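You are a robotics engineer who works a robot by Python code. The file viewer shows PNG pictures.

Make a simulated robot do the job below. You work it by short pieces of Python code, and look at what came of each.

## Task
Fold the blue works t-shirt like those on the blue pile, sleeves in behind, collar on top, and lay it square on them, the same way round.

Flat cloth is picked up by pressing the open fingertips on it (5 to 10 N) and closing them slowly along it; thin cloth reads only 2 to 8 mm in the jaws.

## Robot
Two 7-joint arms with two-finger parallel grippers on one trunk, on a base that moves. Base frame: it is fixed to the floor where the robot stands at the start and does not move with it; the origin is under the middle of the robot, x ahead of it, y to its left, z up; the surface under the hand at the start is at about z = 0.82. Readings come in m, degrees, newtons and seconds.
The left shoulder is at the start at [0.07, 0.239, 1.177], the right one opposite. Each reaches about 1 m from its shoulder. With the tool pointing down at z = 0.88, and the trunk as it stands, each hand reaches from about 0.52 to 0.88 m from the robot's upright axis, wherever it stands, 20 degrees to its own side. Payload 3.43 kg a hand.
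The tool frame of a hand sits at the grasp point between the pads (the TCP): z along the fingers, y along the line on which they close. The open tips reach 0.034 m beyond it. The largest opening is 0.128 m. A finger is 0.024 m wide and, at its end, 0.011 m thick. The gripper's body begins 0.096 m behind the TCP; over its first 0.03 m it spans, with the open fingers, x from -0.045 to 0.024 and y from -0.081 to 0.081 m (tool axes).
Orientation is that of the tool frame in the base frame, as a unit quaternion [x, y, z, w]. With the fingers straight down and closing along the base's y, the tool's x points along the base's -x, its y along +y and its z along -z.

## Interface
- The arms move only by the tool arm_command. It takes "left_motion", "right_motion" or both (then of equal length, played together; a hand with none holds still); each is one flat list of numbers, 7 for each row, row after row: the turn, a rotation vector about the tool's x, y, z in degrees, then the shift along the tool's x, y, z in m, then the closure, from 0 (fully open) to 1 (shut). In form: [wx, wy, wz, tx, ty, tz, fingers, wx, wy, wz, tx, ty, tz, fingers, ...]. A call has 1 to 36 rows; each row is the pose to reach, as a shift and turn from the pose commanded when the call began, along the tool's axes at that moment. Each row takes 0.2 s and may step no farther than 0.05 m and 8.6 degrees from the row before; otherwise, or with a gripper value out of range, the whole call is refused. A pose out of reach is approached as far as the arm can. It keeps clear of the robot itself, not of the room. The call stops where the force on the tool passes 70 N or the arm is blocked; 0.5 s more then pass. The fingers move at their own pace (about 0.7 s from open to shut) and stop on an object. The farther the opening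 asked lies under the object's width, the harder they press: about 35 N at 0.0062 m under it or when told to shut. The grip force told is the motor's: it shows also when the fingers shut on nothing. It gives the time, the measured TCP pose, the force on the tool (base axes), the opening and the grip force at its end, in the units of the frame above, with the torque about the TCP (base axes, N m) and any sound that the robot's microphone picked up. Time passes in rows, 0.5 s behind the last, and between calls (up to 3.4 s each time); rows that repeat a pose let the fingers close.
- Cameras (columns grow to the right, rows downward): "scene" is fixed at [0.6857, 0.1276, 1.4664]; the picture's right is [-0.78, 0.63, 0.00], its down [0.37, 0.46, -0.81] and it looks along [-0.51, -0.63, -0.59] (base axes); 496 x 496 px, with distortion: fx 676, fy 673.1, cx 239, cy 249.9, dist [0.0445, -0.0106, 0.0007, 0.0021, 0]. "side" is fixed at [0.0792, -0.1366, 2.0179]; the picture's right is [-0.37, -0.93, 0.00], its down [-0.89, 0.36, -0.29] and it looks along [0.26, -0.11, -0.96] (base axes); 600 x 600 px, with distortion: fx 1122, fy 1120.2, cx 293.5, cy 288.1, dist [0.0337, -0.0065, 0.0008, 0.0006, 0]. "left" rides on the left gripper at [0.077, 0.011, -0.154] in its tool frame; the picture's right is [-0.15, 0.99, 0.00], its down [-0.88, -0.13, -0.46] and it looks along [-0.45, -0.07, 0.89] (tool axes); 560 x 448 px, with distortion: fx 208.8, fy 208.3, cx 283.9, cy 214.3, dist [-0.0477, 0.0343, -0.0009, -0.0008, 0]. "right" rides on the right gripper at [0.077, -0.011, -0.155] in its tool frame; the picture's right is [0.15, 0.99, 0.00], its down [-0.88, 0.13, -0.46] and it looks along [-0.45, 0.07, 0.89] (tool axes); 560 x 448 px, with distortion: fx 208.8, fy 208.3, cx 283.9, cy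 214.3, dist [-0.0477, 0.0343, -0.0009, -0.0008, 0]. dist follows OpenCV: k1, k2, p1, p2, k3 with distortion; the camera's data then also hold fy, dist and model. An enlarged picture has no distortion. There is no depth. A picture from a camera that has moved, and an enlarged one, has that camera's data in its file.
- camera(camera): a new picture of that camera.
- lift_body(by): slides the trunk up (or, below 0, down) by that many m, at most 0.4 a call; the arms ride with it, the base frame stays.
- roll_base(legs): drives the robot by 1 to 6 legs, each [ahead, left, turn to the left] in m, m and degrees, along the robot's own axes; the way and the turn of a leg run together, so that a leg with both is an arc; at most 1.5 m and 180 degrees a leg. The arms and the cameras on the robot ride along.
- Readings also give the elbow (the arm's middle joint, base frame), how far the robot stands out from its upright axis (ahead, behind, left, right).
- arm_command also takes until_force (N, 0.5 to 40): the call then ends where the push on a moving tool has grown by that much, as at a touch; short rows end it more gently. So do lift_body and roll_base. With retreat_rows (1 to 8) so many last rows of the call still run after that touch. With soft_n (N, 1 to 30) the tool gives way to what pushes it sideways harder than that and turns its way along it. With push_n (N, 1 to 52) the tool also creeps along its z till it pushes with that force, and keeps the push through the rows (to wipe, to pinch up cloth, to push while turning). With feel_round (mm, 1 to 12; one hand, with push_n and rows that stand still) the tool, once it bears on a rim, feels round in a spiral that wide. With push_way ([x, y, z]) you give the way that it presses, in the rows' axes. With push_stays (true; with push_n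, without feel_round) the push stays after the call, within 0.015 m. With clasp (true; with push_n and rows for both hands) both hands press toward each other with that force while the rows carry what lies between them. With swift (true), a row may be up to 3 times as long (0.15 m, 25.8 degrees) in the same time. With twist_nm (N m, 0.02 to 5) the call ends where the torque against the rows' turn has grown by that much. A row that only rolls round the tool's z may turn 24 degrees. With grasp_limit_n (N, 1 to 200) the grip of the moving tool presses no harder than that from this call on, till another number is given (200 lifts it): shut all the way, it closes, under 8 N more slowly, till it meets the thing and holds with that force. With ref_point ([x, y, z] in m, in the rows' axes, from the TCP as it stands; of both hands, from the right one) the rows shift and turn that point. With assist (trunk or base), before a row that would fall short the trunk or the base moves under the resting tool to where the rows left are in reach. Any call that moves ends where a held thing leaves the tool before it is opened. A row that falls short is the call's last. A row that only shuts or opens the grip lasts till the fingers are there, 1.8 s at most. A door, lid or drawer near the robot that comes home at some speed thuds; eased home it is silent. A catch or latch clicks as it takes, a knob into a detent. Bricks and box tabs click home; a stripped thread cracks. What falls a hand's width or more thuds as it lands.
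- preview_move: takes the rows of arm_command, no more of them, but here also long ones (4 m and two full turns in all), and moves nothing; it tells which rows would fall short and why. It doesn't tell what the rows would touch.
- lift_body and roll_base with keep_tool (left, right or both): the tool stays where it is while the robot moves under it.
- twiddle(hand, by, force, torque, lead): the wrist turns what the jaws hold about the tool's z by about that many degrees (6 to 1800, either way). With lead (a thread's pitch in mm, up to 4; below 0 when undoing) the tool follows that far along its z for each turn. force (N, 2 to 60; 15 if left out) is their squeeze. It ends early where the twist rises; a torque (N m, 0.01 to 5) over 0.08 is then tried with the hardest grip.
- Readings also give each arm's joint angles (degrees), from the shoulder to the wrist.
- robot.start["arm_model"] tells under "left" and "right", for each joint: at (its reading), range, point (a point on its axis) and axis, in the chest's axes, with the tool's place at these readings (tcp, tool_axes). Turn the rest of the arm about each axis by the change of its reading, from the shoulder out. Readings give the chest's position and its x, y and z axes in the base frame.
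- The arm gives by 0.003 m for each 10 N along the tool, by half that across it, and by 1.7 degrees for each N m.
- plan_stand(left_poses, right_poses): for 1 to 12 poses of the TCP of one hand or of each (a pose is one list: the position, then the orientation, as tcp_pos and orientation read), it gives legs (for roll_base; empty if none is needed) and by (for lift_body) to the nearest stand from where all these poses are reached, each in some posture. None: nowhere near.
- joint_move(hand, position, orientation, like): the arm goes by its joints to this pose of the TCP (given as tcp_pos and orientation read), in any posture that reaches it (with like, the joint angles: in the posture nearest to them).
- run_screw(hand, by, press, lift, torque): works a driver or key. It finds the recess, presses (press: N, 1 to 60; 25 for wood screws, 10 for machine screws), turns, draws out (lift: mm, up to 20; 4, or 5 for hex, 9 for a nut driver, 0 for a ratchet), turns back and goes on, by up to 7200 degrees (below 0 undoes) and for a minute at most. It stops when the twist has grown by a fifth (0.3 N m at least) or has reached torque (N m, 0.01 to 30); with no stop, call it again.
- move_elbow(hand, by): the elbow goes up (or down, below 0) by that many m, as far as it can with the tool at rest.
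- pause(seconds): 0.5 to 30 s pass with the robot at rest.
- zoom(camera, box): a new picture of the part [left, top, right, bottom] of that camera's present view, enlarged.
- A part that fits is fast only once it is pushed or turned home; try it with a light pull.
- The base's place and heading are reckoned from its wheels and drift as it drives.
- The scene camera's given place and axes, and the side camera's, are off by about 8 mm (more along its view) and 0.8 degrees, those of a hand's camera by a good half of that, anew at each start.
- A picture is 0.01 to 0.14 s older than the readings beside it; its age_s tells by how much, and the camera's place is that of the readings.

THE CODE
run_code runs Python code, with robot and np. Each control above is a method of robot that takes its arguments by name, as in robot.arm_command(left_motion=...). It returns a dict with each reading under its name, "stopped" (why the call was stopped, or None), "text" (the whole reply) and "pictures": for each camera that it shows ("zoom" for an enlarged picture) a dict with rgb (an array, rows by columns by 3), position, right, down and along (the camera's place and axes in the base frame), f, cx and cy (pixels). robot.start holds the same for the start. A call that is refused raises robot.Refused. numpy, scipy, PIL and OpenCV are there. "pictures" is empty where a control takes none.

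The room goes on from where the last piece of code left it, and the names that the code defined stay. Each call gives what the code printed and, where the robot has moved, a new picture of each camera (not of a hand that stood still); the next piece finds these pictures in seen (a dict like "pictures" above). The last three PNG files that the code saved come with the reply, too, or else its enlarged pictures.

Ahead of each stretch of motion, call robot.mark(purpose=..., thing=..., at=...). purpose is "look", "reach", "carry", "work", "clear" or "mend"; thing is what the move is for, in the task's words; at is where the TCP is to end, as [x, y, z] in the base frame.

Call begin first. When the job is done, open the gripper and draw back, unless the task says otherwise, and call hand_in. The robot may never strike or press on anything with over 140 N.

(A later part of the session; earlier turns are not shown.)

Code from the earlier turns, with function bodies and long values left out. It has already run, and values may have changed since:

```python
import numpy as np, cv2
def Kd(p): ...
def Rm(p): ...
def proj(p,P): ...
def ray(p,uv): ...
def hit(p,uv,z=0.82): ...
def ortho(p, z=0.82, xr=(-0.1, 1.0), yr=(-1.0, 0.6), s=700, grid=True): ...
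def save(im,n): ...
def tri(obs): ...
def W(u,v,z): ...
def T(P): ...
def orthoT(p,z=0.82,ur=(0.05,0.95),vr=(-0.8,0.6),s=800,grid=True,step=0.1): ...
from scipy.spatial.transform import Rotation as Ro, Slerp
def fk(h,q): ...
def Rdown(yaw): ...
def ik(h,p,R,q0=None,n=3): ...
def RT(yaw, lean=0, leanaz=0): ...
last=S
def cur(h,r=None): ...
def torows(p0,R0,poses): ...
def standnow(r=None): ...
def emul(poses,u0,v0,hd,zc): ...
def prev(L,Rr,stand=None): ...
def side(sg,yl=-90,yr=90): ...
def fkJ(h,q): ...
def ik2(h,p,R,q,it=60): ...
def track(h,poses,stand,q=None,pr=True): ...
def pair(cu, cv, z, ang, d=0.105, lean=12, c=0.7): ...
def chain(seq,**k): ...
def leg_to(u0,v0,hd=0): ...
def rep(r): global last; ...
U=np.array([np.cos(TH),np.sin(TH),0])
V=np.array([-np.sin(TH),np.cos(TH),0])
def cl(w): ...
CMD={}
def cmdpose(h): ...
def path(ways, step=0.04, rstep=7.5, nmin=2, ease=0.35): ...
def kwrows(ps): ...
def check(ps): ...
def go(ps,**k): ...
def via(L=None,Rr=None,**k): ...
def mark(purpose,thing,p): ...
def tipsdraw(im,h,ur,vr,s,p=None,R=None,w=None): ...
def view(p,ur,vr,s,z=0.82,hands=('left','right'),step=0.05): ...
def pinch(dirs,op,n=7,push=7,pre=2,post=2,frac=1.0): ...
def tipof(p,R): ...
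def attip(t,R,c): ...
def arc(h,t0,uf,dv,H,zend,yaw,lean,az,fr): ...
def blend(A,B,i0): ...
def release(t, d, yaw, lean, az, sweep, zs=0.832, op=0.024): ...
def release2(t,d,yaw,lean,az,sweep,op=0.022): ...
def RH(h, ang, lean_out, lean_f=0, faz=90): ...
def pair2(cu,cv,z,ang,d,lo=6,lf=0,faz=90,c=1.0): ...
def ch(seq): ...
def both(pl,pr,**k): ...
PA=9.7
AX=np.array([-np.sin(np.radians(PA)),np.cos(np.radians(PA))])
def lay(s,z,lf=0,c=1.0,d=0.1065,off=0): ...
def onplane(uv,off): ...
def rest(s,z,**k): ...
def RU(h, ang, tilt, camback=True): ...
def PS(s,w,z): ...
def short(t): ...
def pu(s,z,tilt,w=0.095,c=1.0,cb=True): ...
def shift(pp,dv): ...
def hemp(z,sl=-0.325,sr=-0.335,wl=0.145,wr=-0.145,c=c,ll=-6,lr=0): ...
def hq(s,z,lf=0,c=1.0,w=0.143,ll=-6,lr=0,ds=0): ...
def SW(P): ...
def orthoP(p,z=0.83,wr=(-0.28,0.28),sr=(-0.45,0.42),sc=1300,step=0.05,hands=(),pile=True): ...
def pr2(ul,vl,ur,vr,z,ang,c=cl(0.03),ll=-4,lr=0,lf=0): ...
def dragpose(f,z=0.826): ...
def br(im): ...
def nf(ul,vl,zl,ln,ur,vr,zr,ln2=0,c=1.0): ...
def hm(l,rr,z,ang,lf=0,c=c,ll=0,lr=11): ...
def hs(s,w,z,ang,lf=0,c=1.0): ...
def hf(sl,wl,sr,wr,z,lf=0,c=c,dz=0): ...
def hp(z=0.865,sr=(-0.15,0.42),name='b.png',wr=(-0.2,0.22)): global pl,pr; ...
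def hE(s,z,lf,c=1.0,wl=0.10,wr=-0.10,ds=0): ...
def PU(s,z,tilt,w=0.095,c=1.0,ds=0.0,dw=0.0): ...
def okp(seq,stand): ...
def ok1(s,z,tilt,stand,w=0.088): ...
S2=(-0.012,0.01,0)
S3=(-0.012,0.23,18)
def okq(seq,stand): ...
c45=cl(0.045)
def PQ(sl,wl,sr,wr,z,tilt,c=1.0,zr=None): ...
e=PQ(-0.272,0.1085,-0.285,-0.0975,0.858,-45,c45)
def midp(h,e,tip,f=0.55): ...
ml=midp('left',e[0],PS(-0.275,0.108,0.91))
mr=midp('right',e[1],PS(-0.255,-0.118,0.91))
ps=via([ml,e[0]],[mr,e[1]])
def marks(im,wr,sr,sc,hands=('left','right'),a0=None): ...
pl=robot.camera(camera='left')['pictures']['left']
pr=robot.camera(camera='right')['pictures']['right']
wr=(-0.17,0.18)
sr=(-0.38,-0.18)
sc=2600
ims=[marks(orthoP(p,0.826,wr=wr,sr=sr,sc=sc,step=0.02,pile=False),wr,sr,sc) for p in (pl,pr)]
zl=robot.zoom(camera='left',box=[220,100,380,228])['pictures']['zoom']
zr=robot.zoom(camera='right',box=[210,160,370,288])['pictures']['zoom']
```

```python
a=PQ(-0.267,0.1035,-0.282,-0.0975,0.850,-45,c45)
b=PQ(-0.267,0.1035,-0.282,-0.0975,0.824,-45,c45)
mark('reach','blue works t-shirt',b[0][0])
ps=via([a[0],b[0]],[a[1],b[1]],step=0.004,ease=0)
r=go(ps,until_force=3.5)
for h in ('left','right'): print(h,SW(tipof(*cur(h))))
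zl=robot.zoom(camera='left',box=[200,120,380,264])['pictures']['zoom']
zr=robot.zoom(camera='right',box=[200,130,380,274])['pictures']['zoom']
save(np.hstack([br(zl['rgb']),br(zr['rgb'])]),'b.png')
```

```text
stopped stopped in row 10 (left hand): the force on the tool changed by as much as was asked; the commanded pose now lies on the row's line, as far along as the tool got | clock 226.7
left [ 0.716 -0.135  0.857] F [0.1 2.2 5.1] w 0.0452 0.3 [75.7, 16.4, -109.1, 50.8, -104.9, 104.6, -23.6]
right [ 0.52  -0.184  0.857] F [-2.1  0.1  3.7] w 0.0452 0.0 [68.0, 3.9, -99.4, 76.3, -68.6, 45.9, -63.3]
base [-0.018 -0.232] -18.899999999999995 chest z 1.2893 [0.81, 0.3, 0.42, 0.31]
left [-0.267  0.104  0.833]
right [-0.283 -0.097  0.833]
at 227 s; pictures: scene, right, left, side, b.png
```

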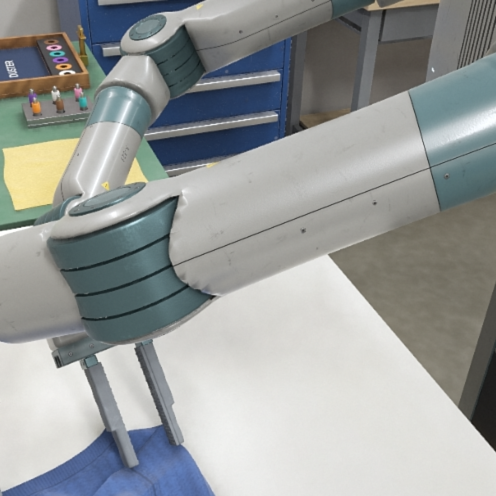

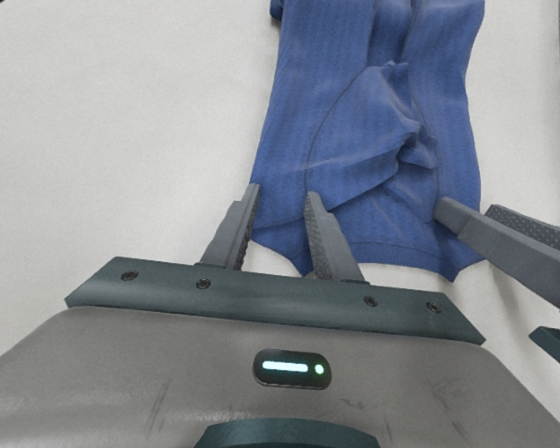

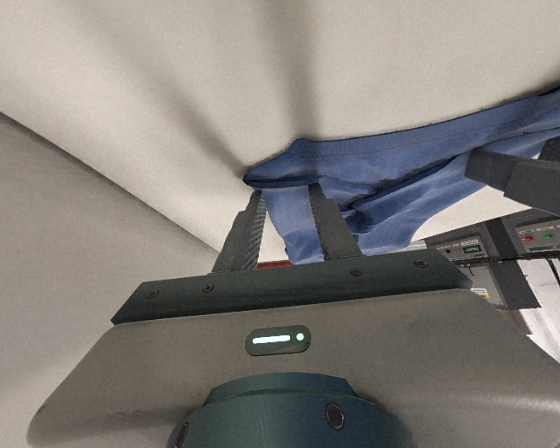

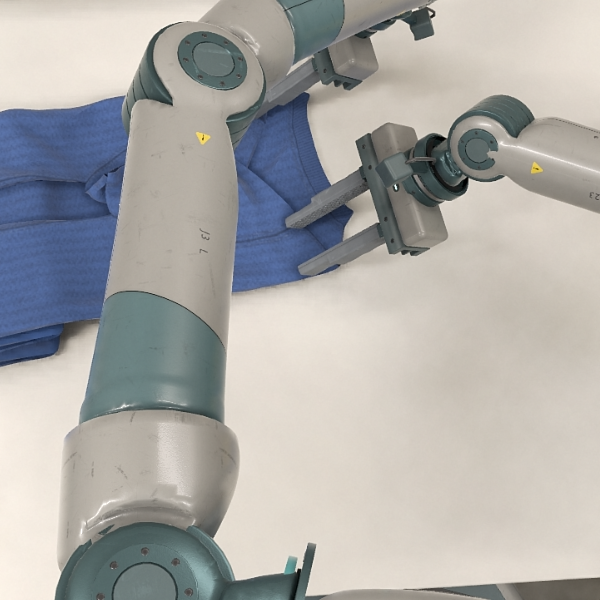

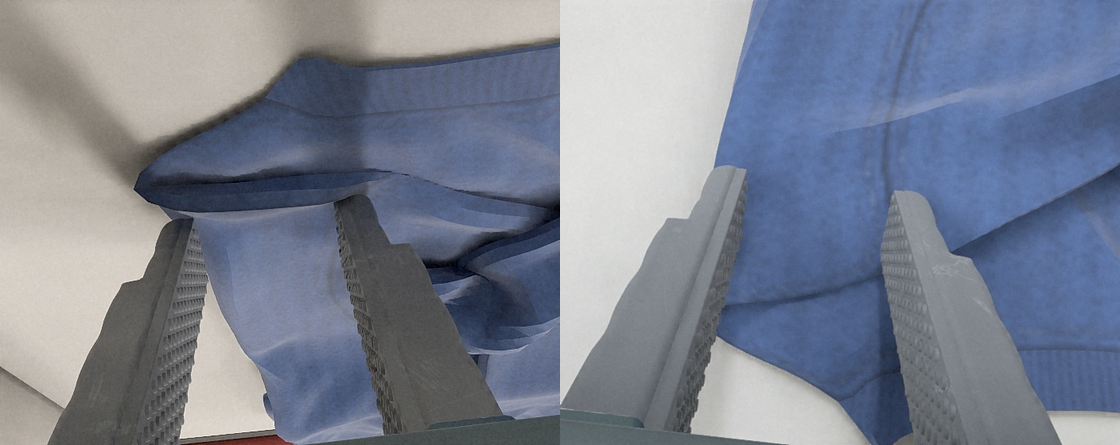

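```python
E2=U*AX[1]-V*AX[0]
mark('reach','blue works t-shirt',cur('left')[0]-E2*0.02)
r=pinch({'left':-E2,'right':E2},0.045,n=9,push=7,frac=0.95)
for h in ('left','right'): print(h,SW(tipof(*cur(h))))
zl=robot.zoom(camera='left',box=[200,120,380,264])['pictures']['zoom']
zr=robot.zoom(camera='right',box=[200,130,380,274])['pictures']['zoom']
zs=robot.zoom(camera='scene',box=[40,380,220,496])['pictures']['zoom']
save(np.hstack([br(zl['rgb']),br(zr['rgb'])]),'b.png');save(br(zs['rgb']),'c.png')
```

```text
stopped None | clock 234.2
left [ 0.696 -0.135  0.856] F [ 1.3  2.1 11.7] w 0.0045 34.4 [75.6, 18.2, -108.9, 56.6, -104.6, 105.8, -19.2]
right [ 0.539 -0.177  0.856] F [-4.3 -0.6  9.8] w 0.0065 14.1 [67.4, 1.1, -97.9, 70.3, -66.9, 48.6, -66.7]
base [-0.018 -0.232] -18.899999999999995 chest z 1.2895 [0.79, 0.3, 0.43, 0.3]
left [-0.263  0.085  0.832]
right [-0.278 -0.078  0.832]
at 234 s; pictures: scene, right, left, side, b.png, c.png
```

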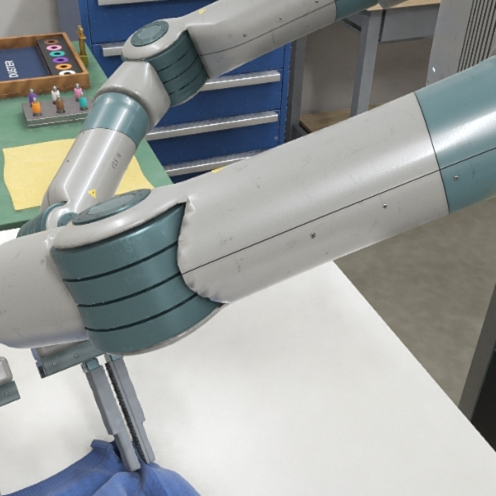

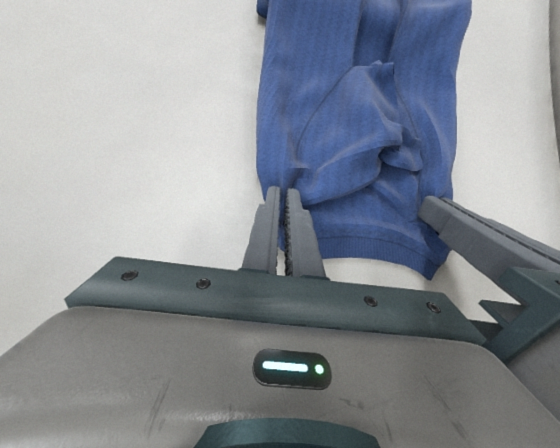

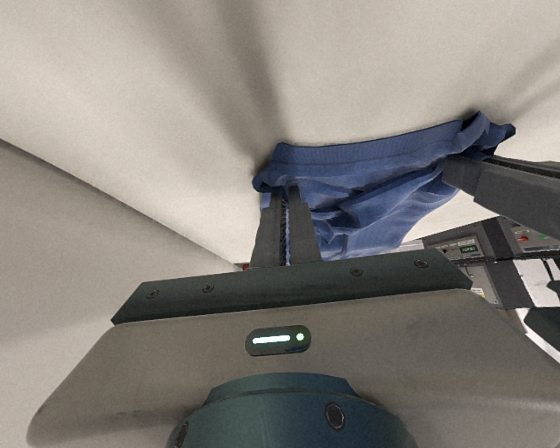

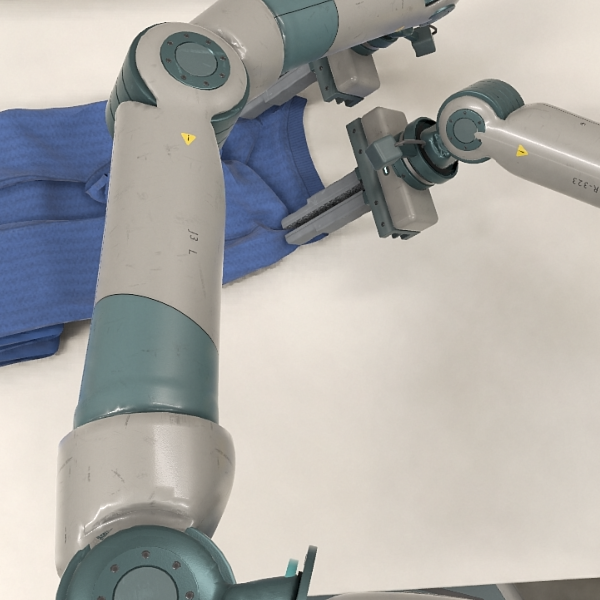

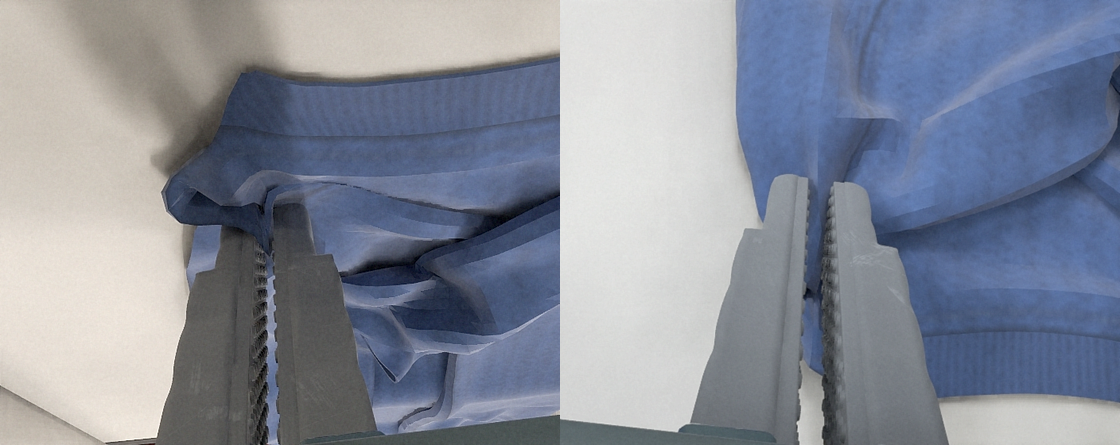

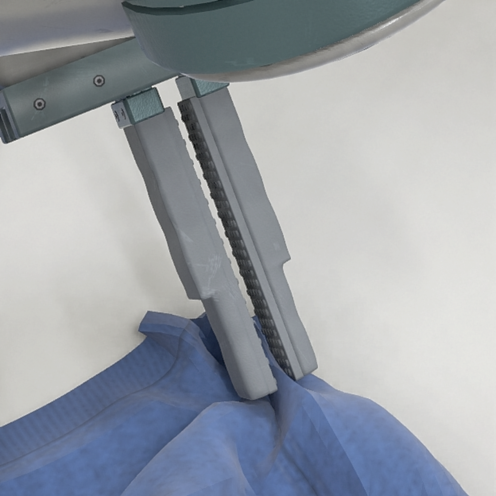

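```python
a=PQ(-0.243,0.085,-0.258,-0.080,0.872,-40,1.0)
b=PQ(-0.165,0.086,-0.178,-0.083,0.94,-24,1.0)
mark('work','blue works t-shirt',b[0][0])
ps=via([a[0],b[0]],[a[1],b[1]],step=0.02)
if check(ps): r=go(ps)
for h in ('left','right'): print(h,SW(tipof(*cur(h))))
zl=robot.zoom(camera='left',box=[170,80,560,392])['pictures']['zoom']
zr=robot.zoom(camera='right',box=[190,60,520,324])['pictures']['zoom']
save(np.hstack([br(zl['rgb']),br(zr['rgb'])]),'b.png')
```

```text
9 rows: every row is in reach
stopped None | clock 236.6
left [ 0.678 -0.026  0.966] F [-0.   1.4  1.2] w 0.0043 35.0 [89.0, 48.2, -104.6, 92.4, -98.2, 97.4, -16.5]
right [ 0.516 -0.068  0.967] F [-1.2  0.2  0.2] w 0.0065 13.6 [88.7, -16.6, -105.4, 75.4, -74.8, 54.1, -32.2]
base [-0.018 -0.232] -18.899999999999995 chest z 1.2887 [0.7, 0.3, 0.62, 0.31]
left [-0.163  0.086  0.935]
right [-0.177 -0.082  0.936]
at 237 s; pictures: scene, right, left, side, b.png
```

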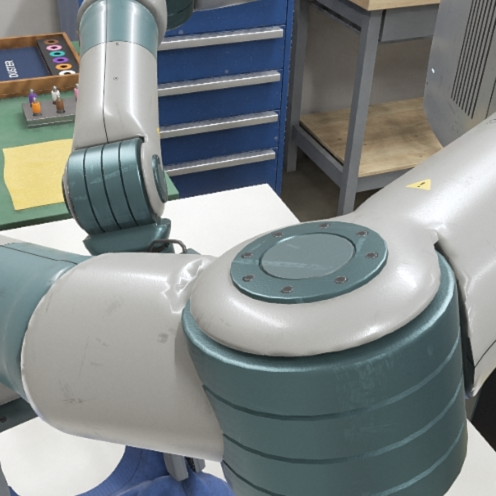

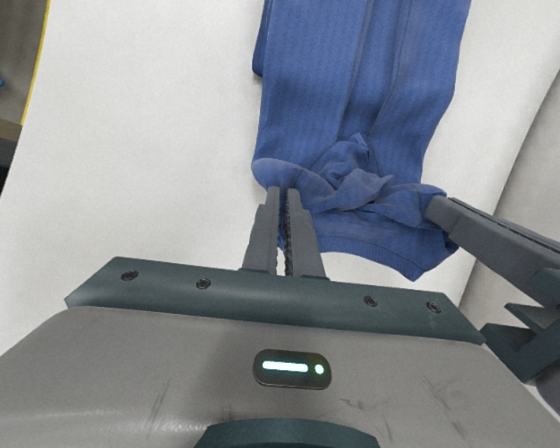

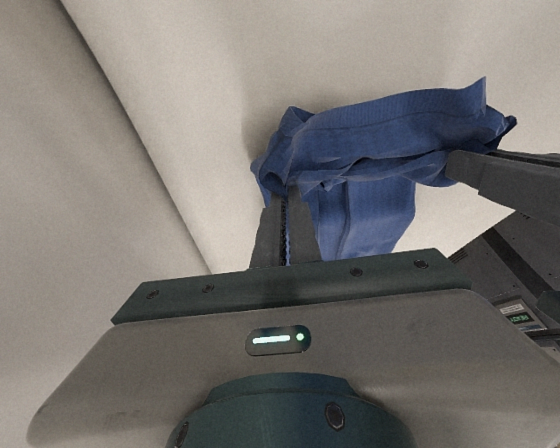

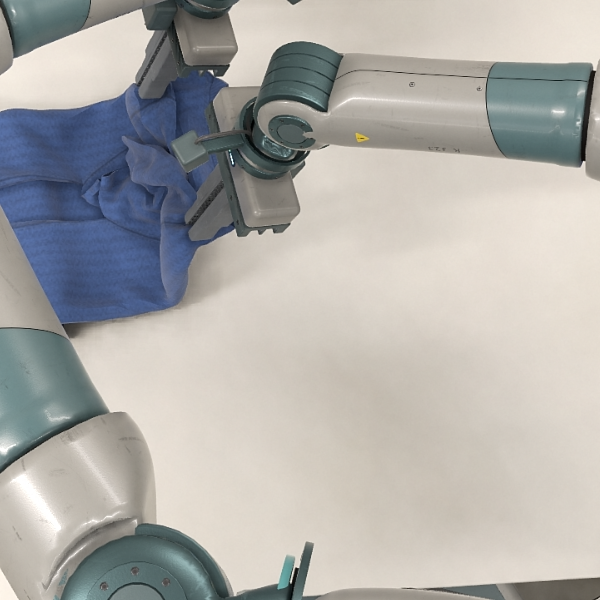

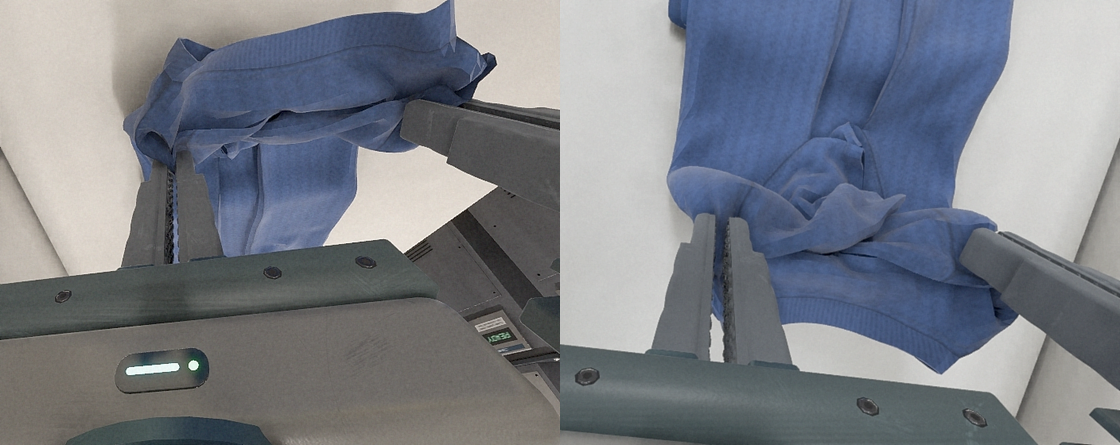

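```python
mark('work','blue works t-shirt',cur('left')[0])
r=rep(robot.roll_base(legs=[leg_to(*S2)],keep_tool='both'));CMD.clear()
for h in ('left','right'): print(h,SW(tipof(*cur(h))))
print(r['text'][:600])
```

```text
stopped None | clock 242.5
left [ 0.68  -0.024  0.966] F [-1.   1.6  1.5] w 0.0043 34.5 [84.7, -12.2, -101.6, 41.5, -96.1, 100.2, -26.2]
right [ 0.517 -0.068  0.967] F [-0.7 -0.3  0.5] w 0.0065 13.7 [95.8, 36.2, -115.3, 112.8, -81.8, 46.7, -30.3]
base [-0.01  0.01] 0.600000000000005 chest z 1.2908 [0.77, 0.3, 0.31, 0.55]
left [-0.161  0.087  0.935]
right [-0.177 -0.081  0.936]
clock: 242.5
left_tcp_pos: [0.6388, -0.2337, 0.9663]
left_orientation: [-0.643, 0.738, 0.134, 0.154]
left_wrist_force: [-0.5, 1.8, 1.5]
left_ft_torque: [-0.45, -0.04, -0.09]
left_gripper_width: 0.0043
left_gripper_force: 34.5
left_joint angles: [84.7, -12.2, -101.6, 41.5, -96.1, 100.2, -26.2]
left_elbow: [0.485, -0.02, 1.247]
right_tcp_pos: [0.4701, -0.2247, 0.9672]
right_orientation: [0.738, 0.642, 0.156, -0.136]
right_wrist_force: [-0.8, -0.1, 0.5]
right_ft_torque: [-0.06, -0.13, -0.09]
right_gripper_width: 0.0065
right_gripper_force: 13.7
right_joint angles: [95.8, 36.2, -115.3, 112.8, -81.
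at 243 s; pictures: scene, side
```

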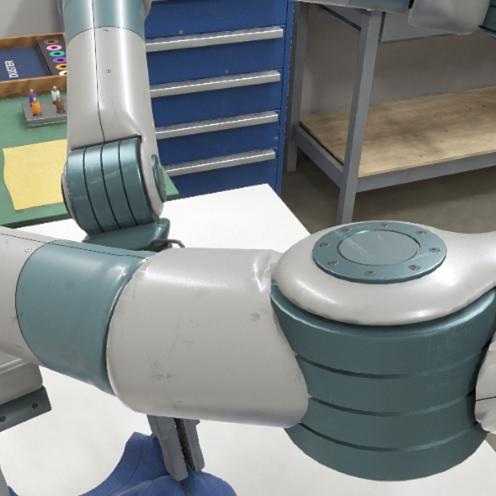

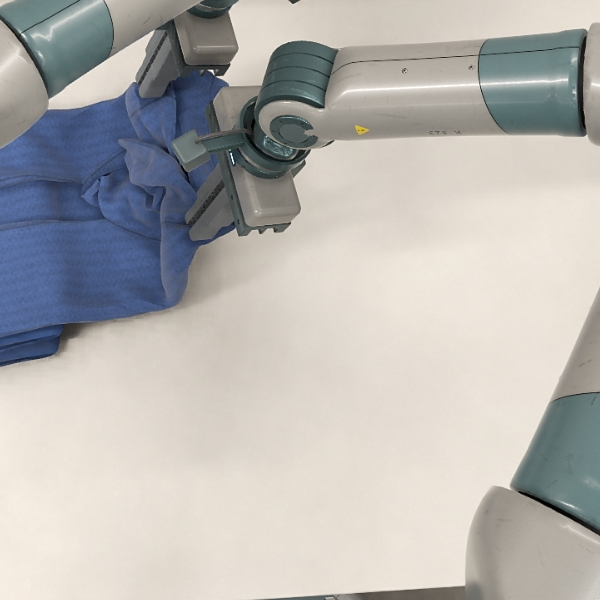

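```python
a=PQ(-0.07,0.093,-0.08,-0.085,1.0,5,1.0)
b=PQ(0.03,0.098,0.024,-0.087,1.03,27,1.0)
mark('work','blue works t-shirt',b[0][0])
ps=via([a[0],b[0]],[a[1],b[1]],step=0.025,rstep=6)
if check(ps): r=go(ps)
for h in ('left','right'): print(h,SW(tipof(*cur(h))))
zl=robot.zoom(camera='left',box=[170,40,560,352])['pictures']['zoom']
zr=robot.zoom(camera='right',box=[190,40,540,320])['pictures']['zoom']
save(np.hstack([br(zl['rgb']),br(zr['rgb'])]),'b.png')
```

```text
11 rows: every row is in reach
stopped None | clock 245.3
left [0.652 0.198 1.06 ] F [ 0.4 -2.  -2.4] w 0.0043 34.8 [80.2, 44.3, -77.5, 93.9, -82.1, 73.0, -33.6]
right [0.471 0.161 1.06 ] F [ 0.8 -0.4 -1. ] w 0.0057 30.7 [108.6, -20.5, -113.0, 81.2, -69.6, 91.9, -5.8]
base [-0.01  0.01] 0.600000000000005 chest z 1.2908 [0.72, 0.3, 0.6, 0.31]
left [0.033 0.098 1.03 ]
right [ 0.026 -0.087  1.03 ]
at 246 s; pictures: scene, right, left, side, b.png
```

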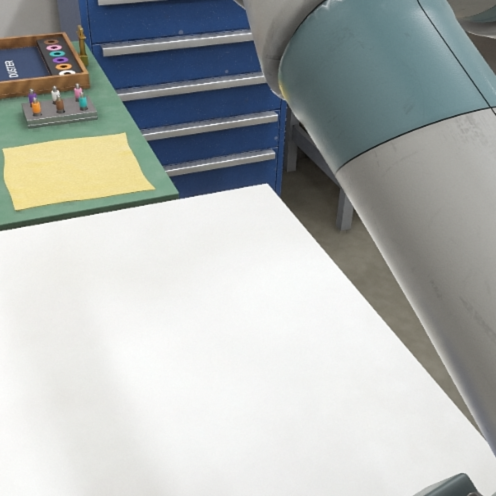

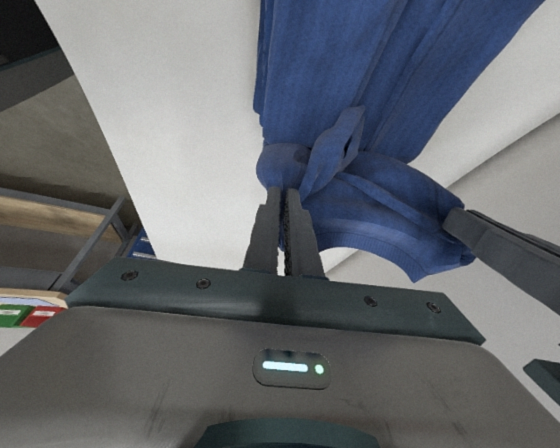

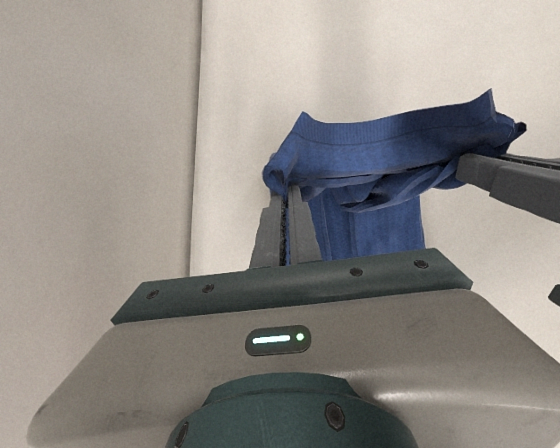

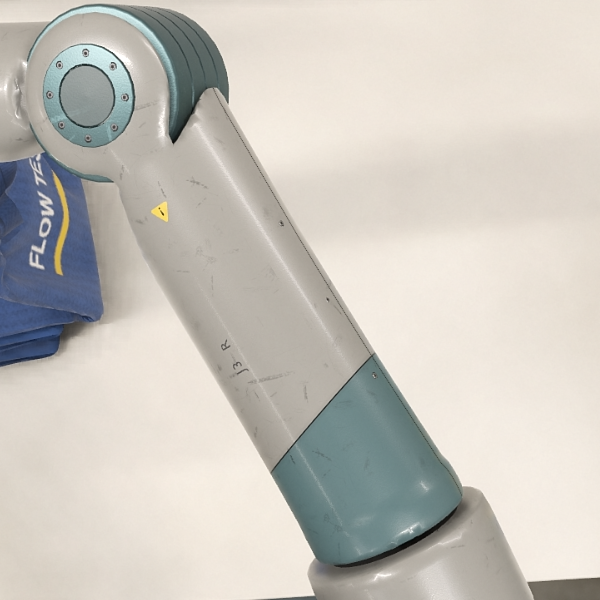

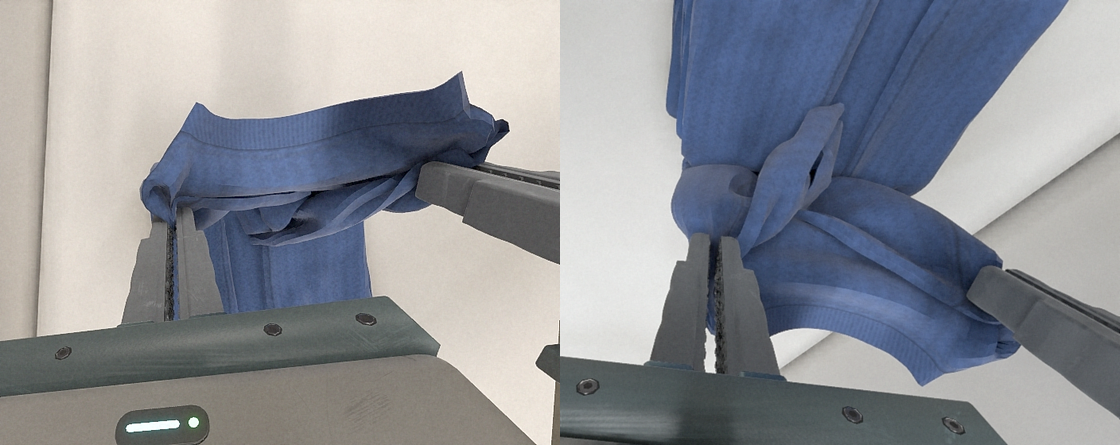

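```python
mark('work','blue works t-shirt',cur('left')[0])
r=rep(robot.roll_base(legs=[leg_to(*S3)],keep_tool='both'));CMD.clear()
for h in ('left','right'): print(h,SW(tipof(*cur(h))))
hp(0.85,sr=(-0.1,0.42))
```

```text
stopped None | clock 251.6
left [0.653 0.201 1.06 ] F [ 0.1 -1.1 -1.8] w 0.0043 35.3 [83.5, -3.8, -82.1, 68.1, -86.7, 71.1, -28.4]
right [0.473 0.164 1.06 ] F [ 0.3 -0.  -0.6] w 0.0057 31.0 [117.2, 24.1, -126.8, 128.2, -78.5, 82.9, 10.3]
base [-0.014  0.231] 17.800000000000004 chest z 1.2909 [0.7, 0.3, 0.3, 0.47]
left [0.036 0.099 1.03 ]
right [ 0.029 -0.085  1.03 ]
at 252 s; pictures: scene, side, b.png
```

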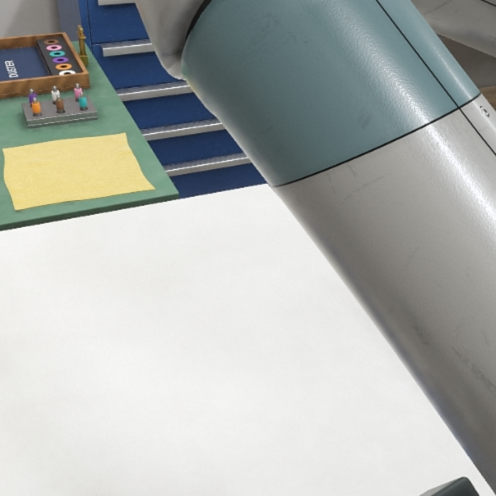

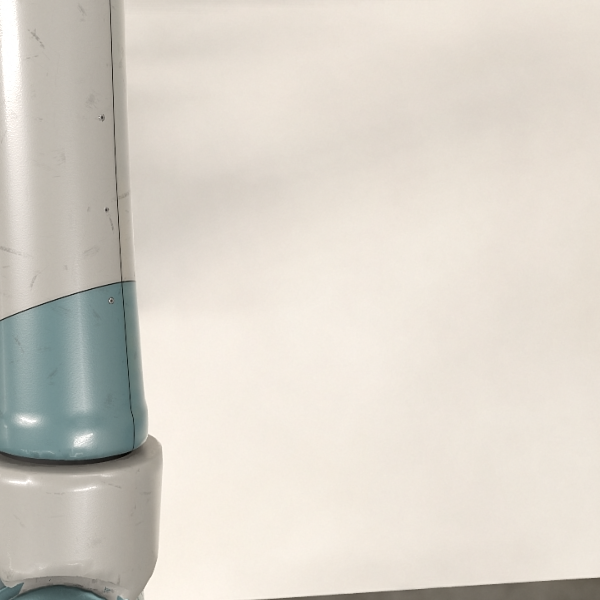

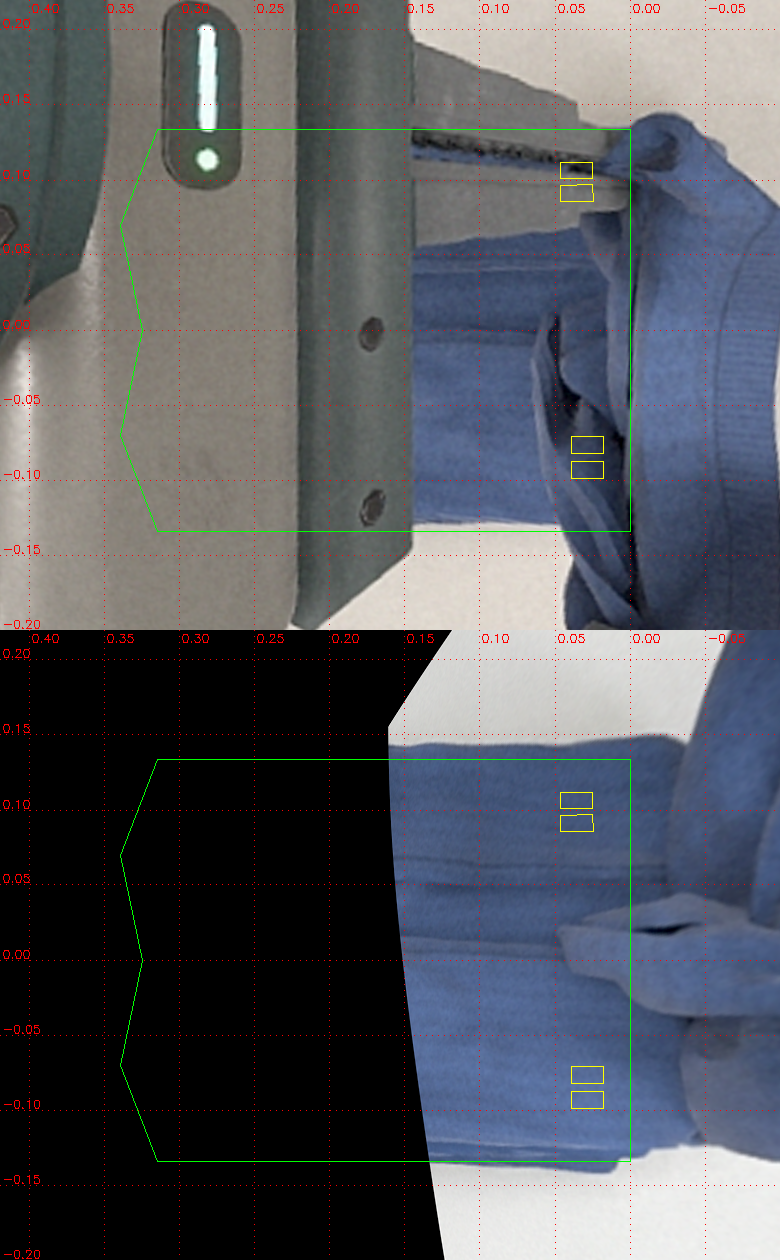

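```python
save(np.hstack([cv2.resize(br(p['rgb']),None,fx=1.5,fy=1.5,interpolation=cv2.INTER_CUBIC) for p in (pl,pr)]),'a.png')
X,e=tri([(pl,np.array([303,112])),(pr,np.array([415,281]))]);print(SW(X),e)
for z in (1.04,1.05,1.06,1.07): print(z,SW(hit(pl,np.array([491,90]),z)[0]),SW(hit(pl,np.array([526,127]),z)[0]),SW(hit(pl,np.array([263,175]),z)[0]))
```

```text
[-0.022  0.074  1.079] [array([ 1.4, -2.3]), array([ 1.5, -0.8])]
1.04 [-0.031 -0.091  1.04 ] [ 0.005 -0.114  1.04 ] [0.014 0.116 1.04 ]
1.05 [-0.027 -0.082  1.05 ] [ 0.008 -0.103  1.05 ] [0.016 0.114 1.05 ]
1.06 [-0.023 -0.073  1.06 ] [ 0.01  -0.093  1.06 ] [0.018 0.113 1.06 ]
1.07 [-0.018 -0.063  1.07 ] [ 0.013 -0.082  1.07 ] [0.02  0.112 1.07 ]
at 252 s; pictures: a.png
```

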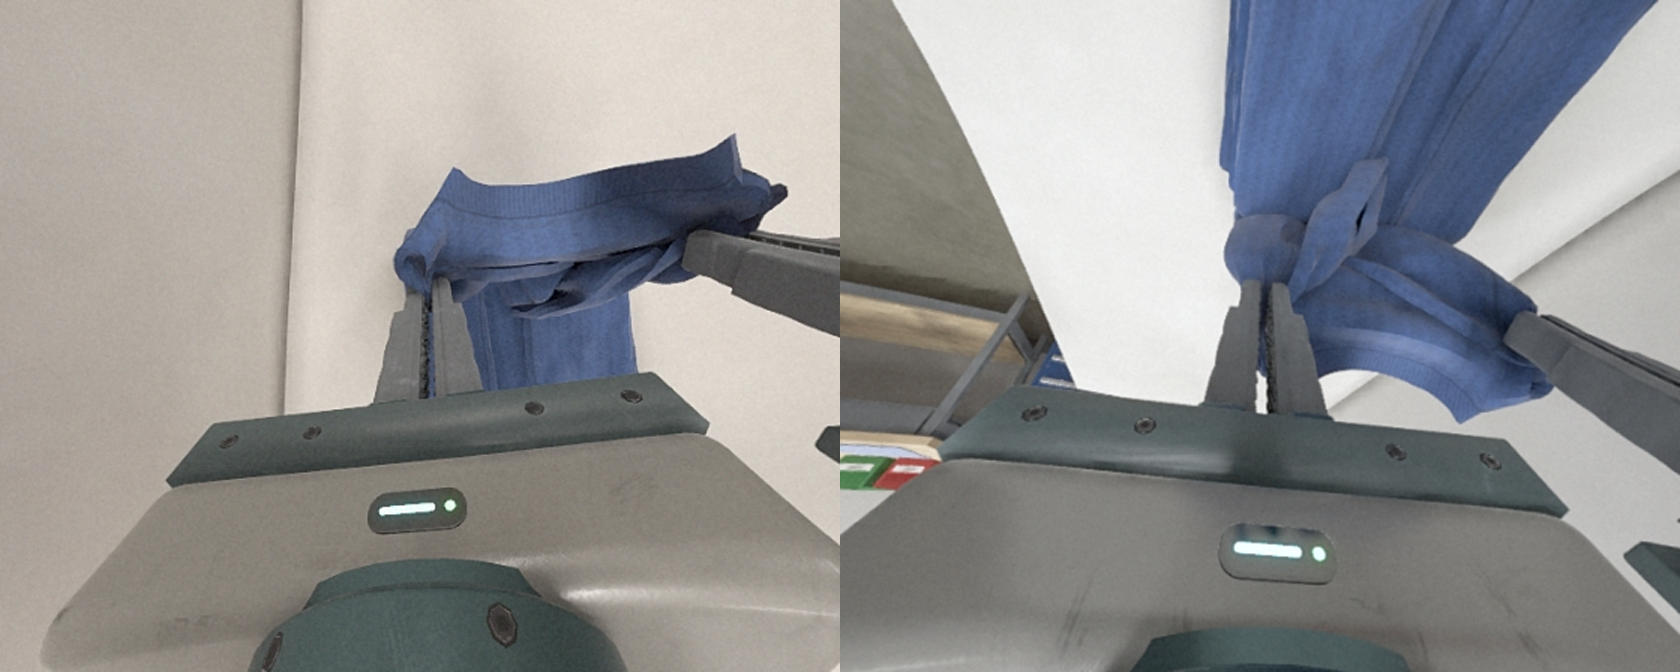

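```python
def strokeE(t,s_end=0.263,z_end=0.892):
    seq=[PQ(0.12,0.097,0.117,-0.088,1.012,27+(t-27)*0.65),PQ(0.20,0.097,0.20,-0.089,0.96,t),PQ(s_end,0.097,s_end,-0.089,z_end,t),PQ(s_end+0.04,0.105,s_end+0.04,-0.10,z_end+0.01,t,cl(0.03))]
    return via(*ch(seq),step=0.025,rstep=6)
for t in (48,52,56,60,65):
    print(t,end=' ');check(strokeE(t))
```

```text
48 16 rows: every row is in reach
52 16 rows: every row is in reach
56 16 rows: right hand would fall short: row 16 (row 16: joint 2, 6 at its end (1 is at the shoulder); short by 0.018 m and 0.0 degrees; no clear posture reaches the last pose from here; it does with the base 0.071 m ahead and 0.071 to the left; it does with the tool turned by [11.0, 4.0, -9.0] degrees about the base axes; with assist the robot looks for a place from which the rows are in reach)
60 16 rows: right hand would fall short: row 14, 15, 16 (row 14: joint 2, 6 at its end (1 is at the shoulder); short by 0.012 m and 0.0 degrees; no clear posture reaches the last pose from here; it does with the base 0.071 m ahead and 0.071 to the left; it does with the tool turned by [11.0, 4.0, -9.0] degrees about the base axes; with assist the robot looks for a place from which the rows are in reach)
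65 16 rows: right hand would fall short: row 12, 13, 14, 15, 16 (row 12: joint 2, 6 at its end (1 is at the shoulder); short by 0.013 m and 0.0 degrees; no clear posture reaches the last pose from here; it does with the base 0.071 m ahead and 0.071 to the left; it does with the tool turned by [15.0, -2.0, 0.0] degrees about the base axes; with assist the robot looks for a place from which the rows are in reach)
at 252 s; pictures: scene, side
```

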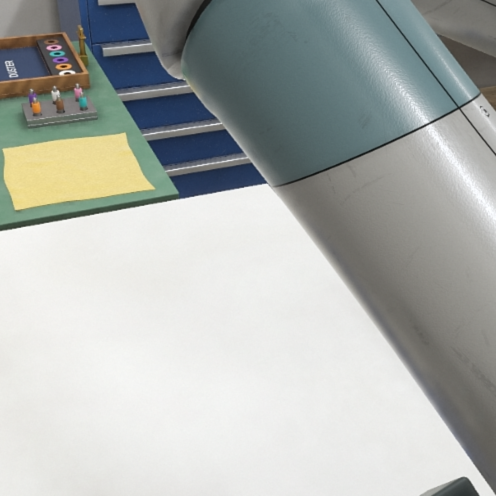

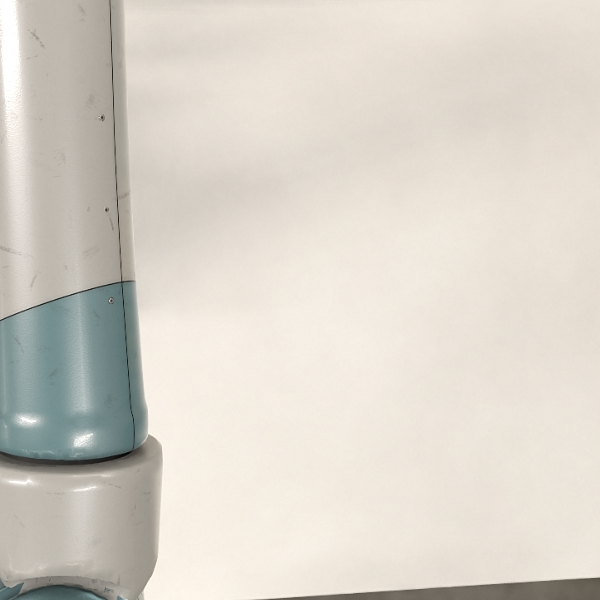

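```python
t=55
seq=[PQ(0.12,0.097,0.117,-0.088,1.015,45),PQ(0.19,0.097,0.19,-0.089,0.97,t),PQ(0.235,0.097,0.235,-0.089,0.925,t)]
ps=via(*ch(seq),step=0.025,rstep=6)
mark('carry','blue works t-shirt',PQ(0.263,0.097,0.263,-0.089,0.892,t)[0][0])
if check(ps): r=go(ps)
for h in ('left','right'): print(h,SW(tipof(*cur(h))))
hp(0.85,sr=(-0.1,0.42))
save(np.hstack([cv2.resize(br(p['rgb']),None,fx=1.5,fy=1.5,interpolation=cv2.INTER_CUBIC) for p in (pl,pr)]),'a.png')
```

```text
12 rows: every row is in reach
stopped None | clock 254.6
left [0.615 0.411 0.944] F [ 2.1 -2.3 -3. ] w 0.0043 35.1 [58.5, 24.4, -67.1, 76.6, -71.6, 60.4, -65.4]
right [0.432 0.38  0.945] F [-0.2 -1.3 -0.3] w 0.0055 34.7 [92.7, -19.0, -129.7, 78.5, -68.6, 105.3, 8.4]
base [-0.014  0.231] 17.800000000000004 chest z 1.2911 [0.74, 0.3, 0.48, 0.31]
left [0.237 0.097 0.925]
right [ 0.237 -0.089  0.925]
at 255 s; pictures: scene, right, left, side, b.png, a.png
```

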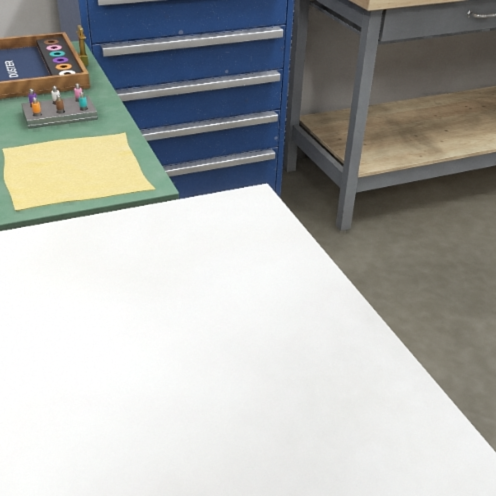

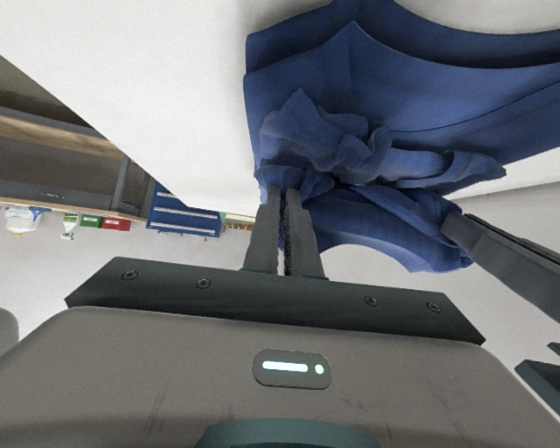

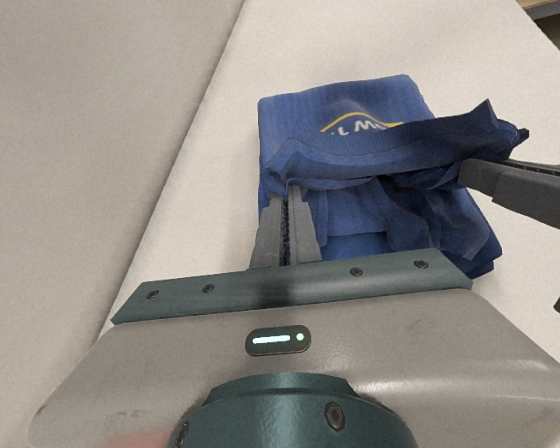

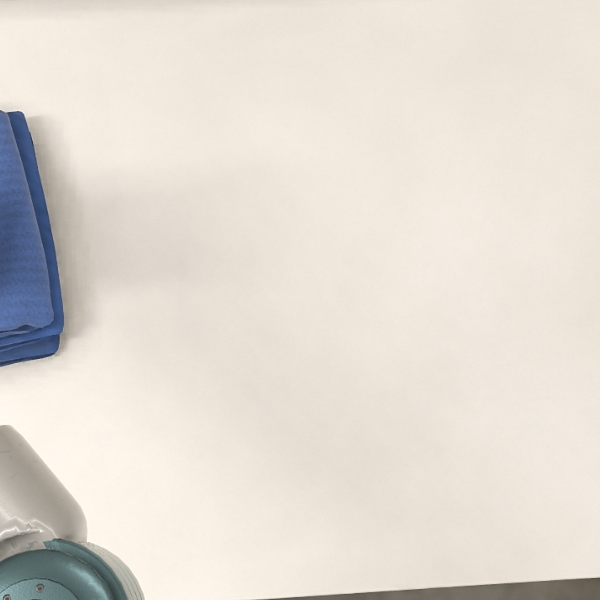

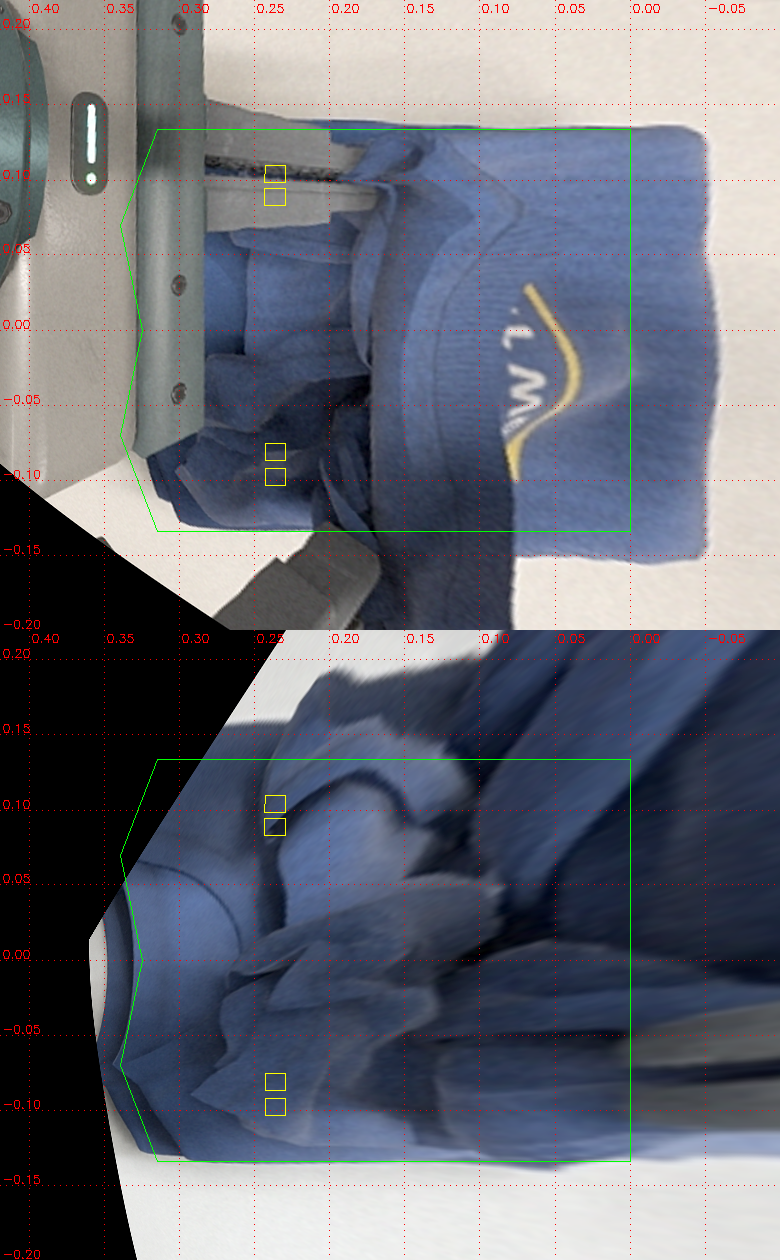

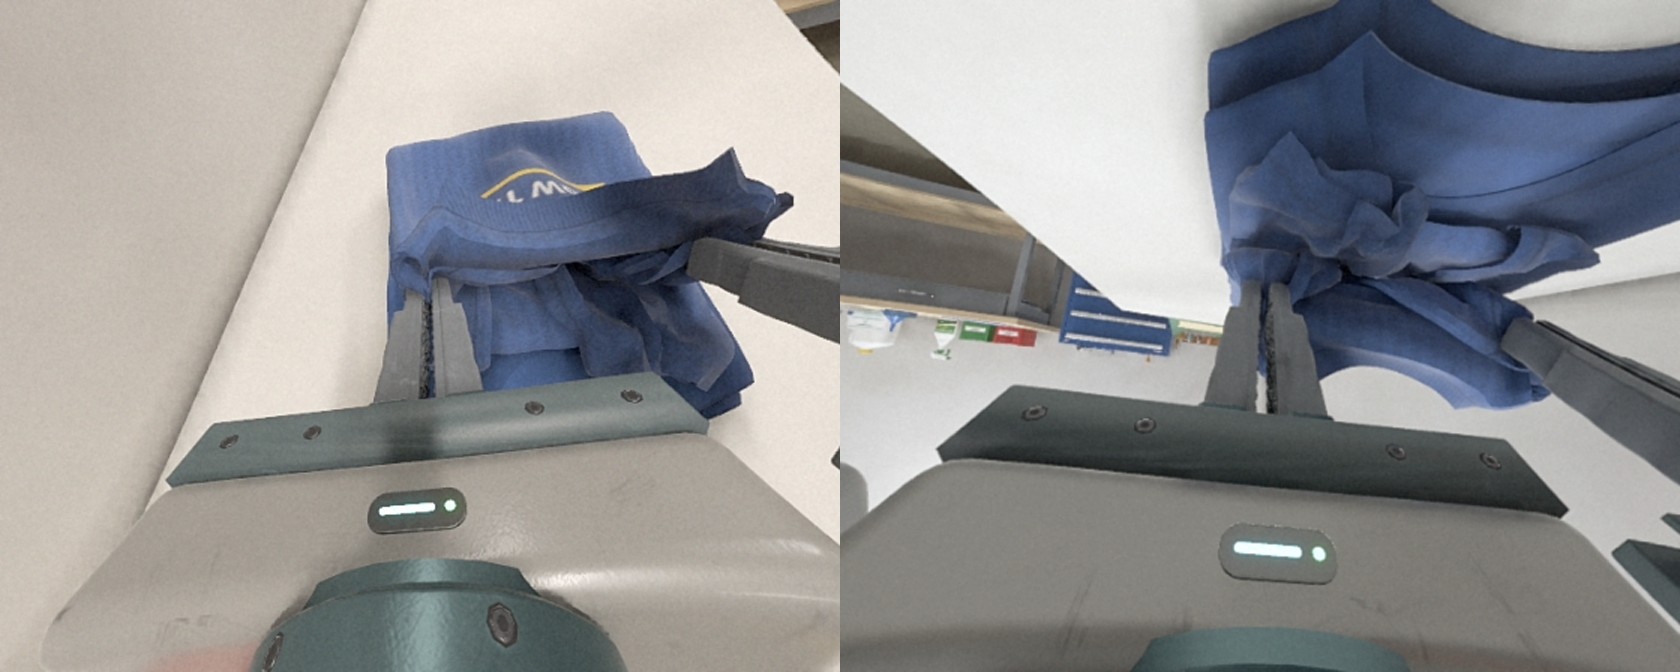

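```python
zs=robot.zoom(camera='side',box=[0,90,200,390])['pictures']['zoom']
save(np.hstack([orthoP(zs,z,wr=(-0.17,0.19),sr=(-0.04,0.08),sc=2500,step=0.02) for z in (0.845,0.865)]),'a.png')
zl=robot.zoom(camera='left',box=[240,60,560,316])['pictures']['zoom']
zr=robot.zoom(camera='right',box=[230,90,520,322])['pictures']['zoom']
save(np.vstack([cv2.resize(br(z['rgb']),None,fx=1.6,fy=1.6,interpolation=cv2.INTER_CUBIC) for z in (zl,zr)]),'b.png')
X,e=tri([(pl,np.array([296,133])),(pr,np.array([410,272]))]);print(SW(X),e)
```

```text
[0.207 0.074 0.981] [array([ 5. , -7.6]), array([ 5.9, -2.7])]
at 255 s; pictures: a.png, b.png
```

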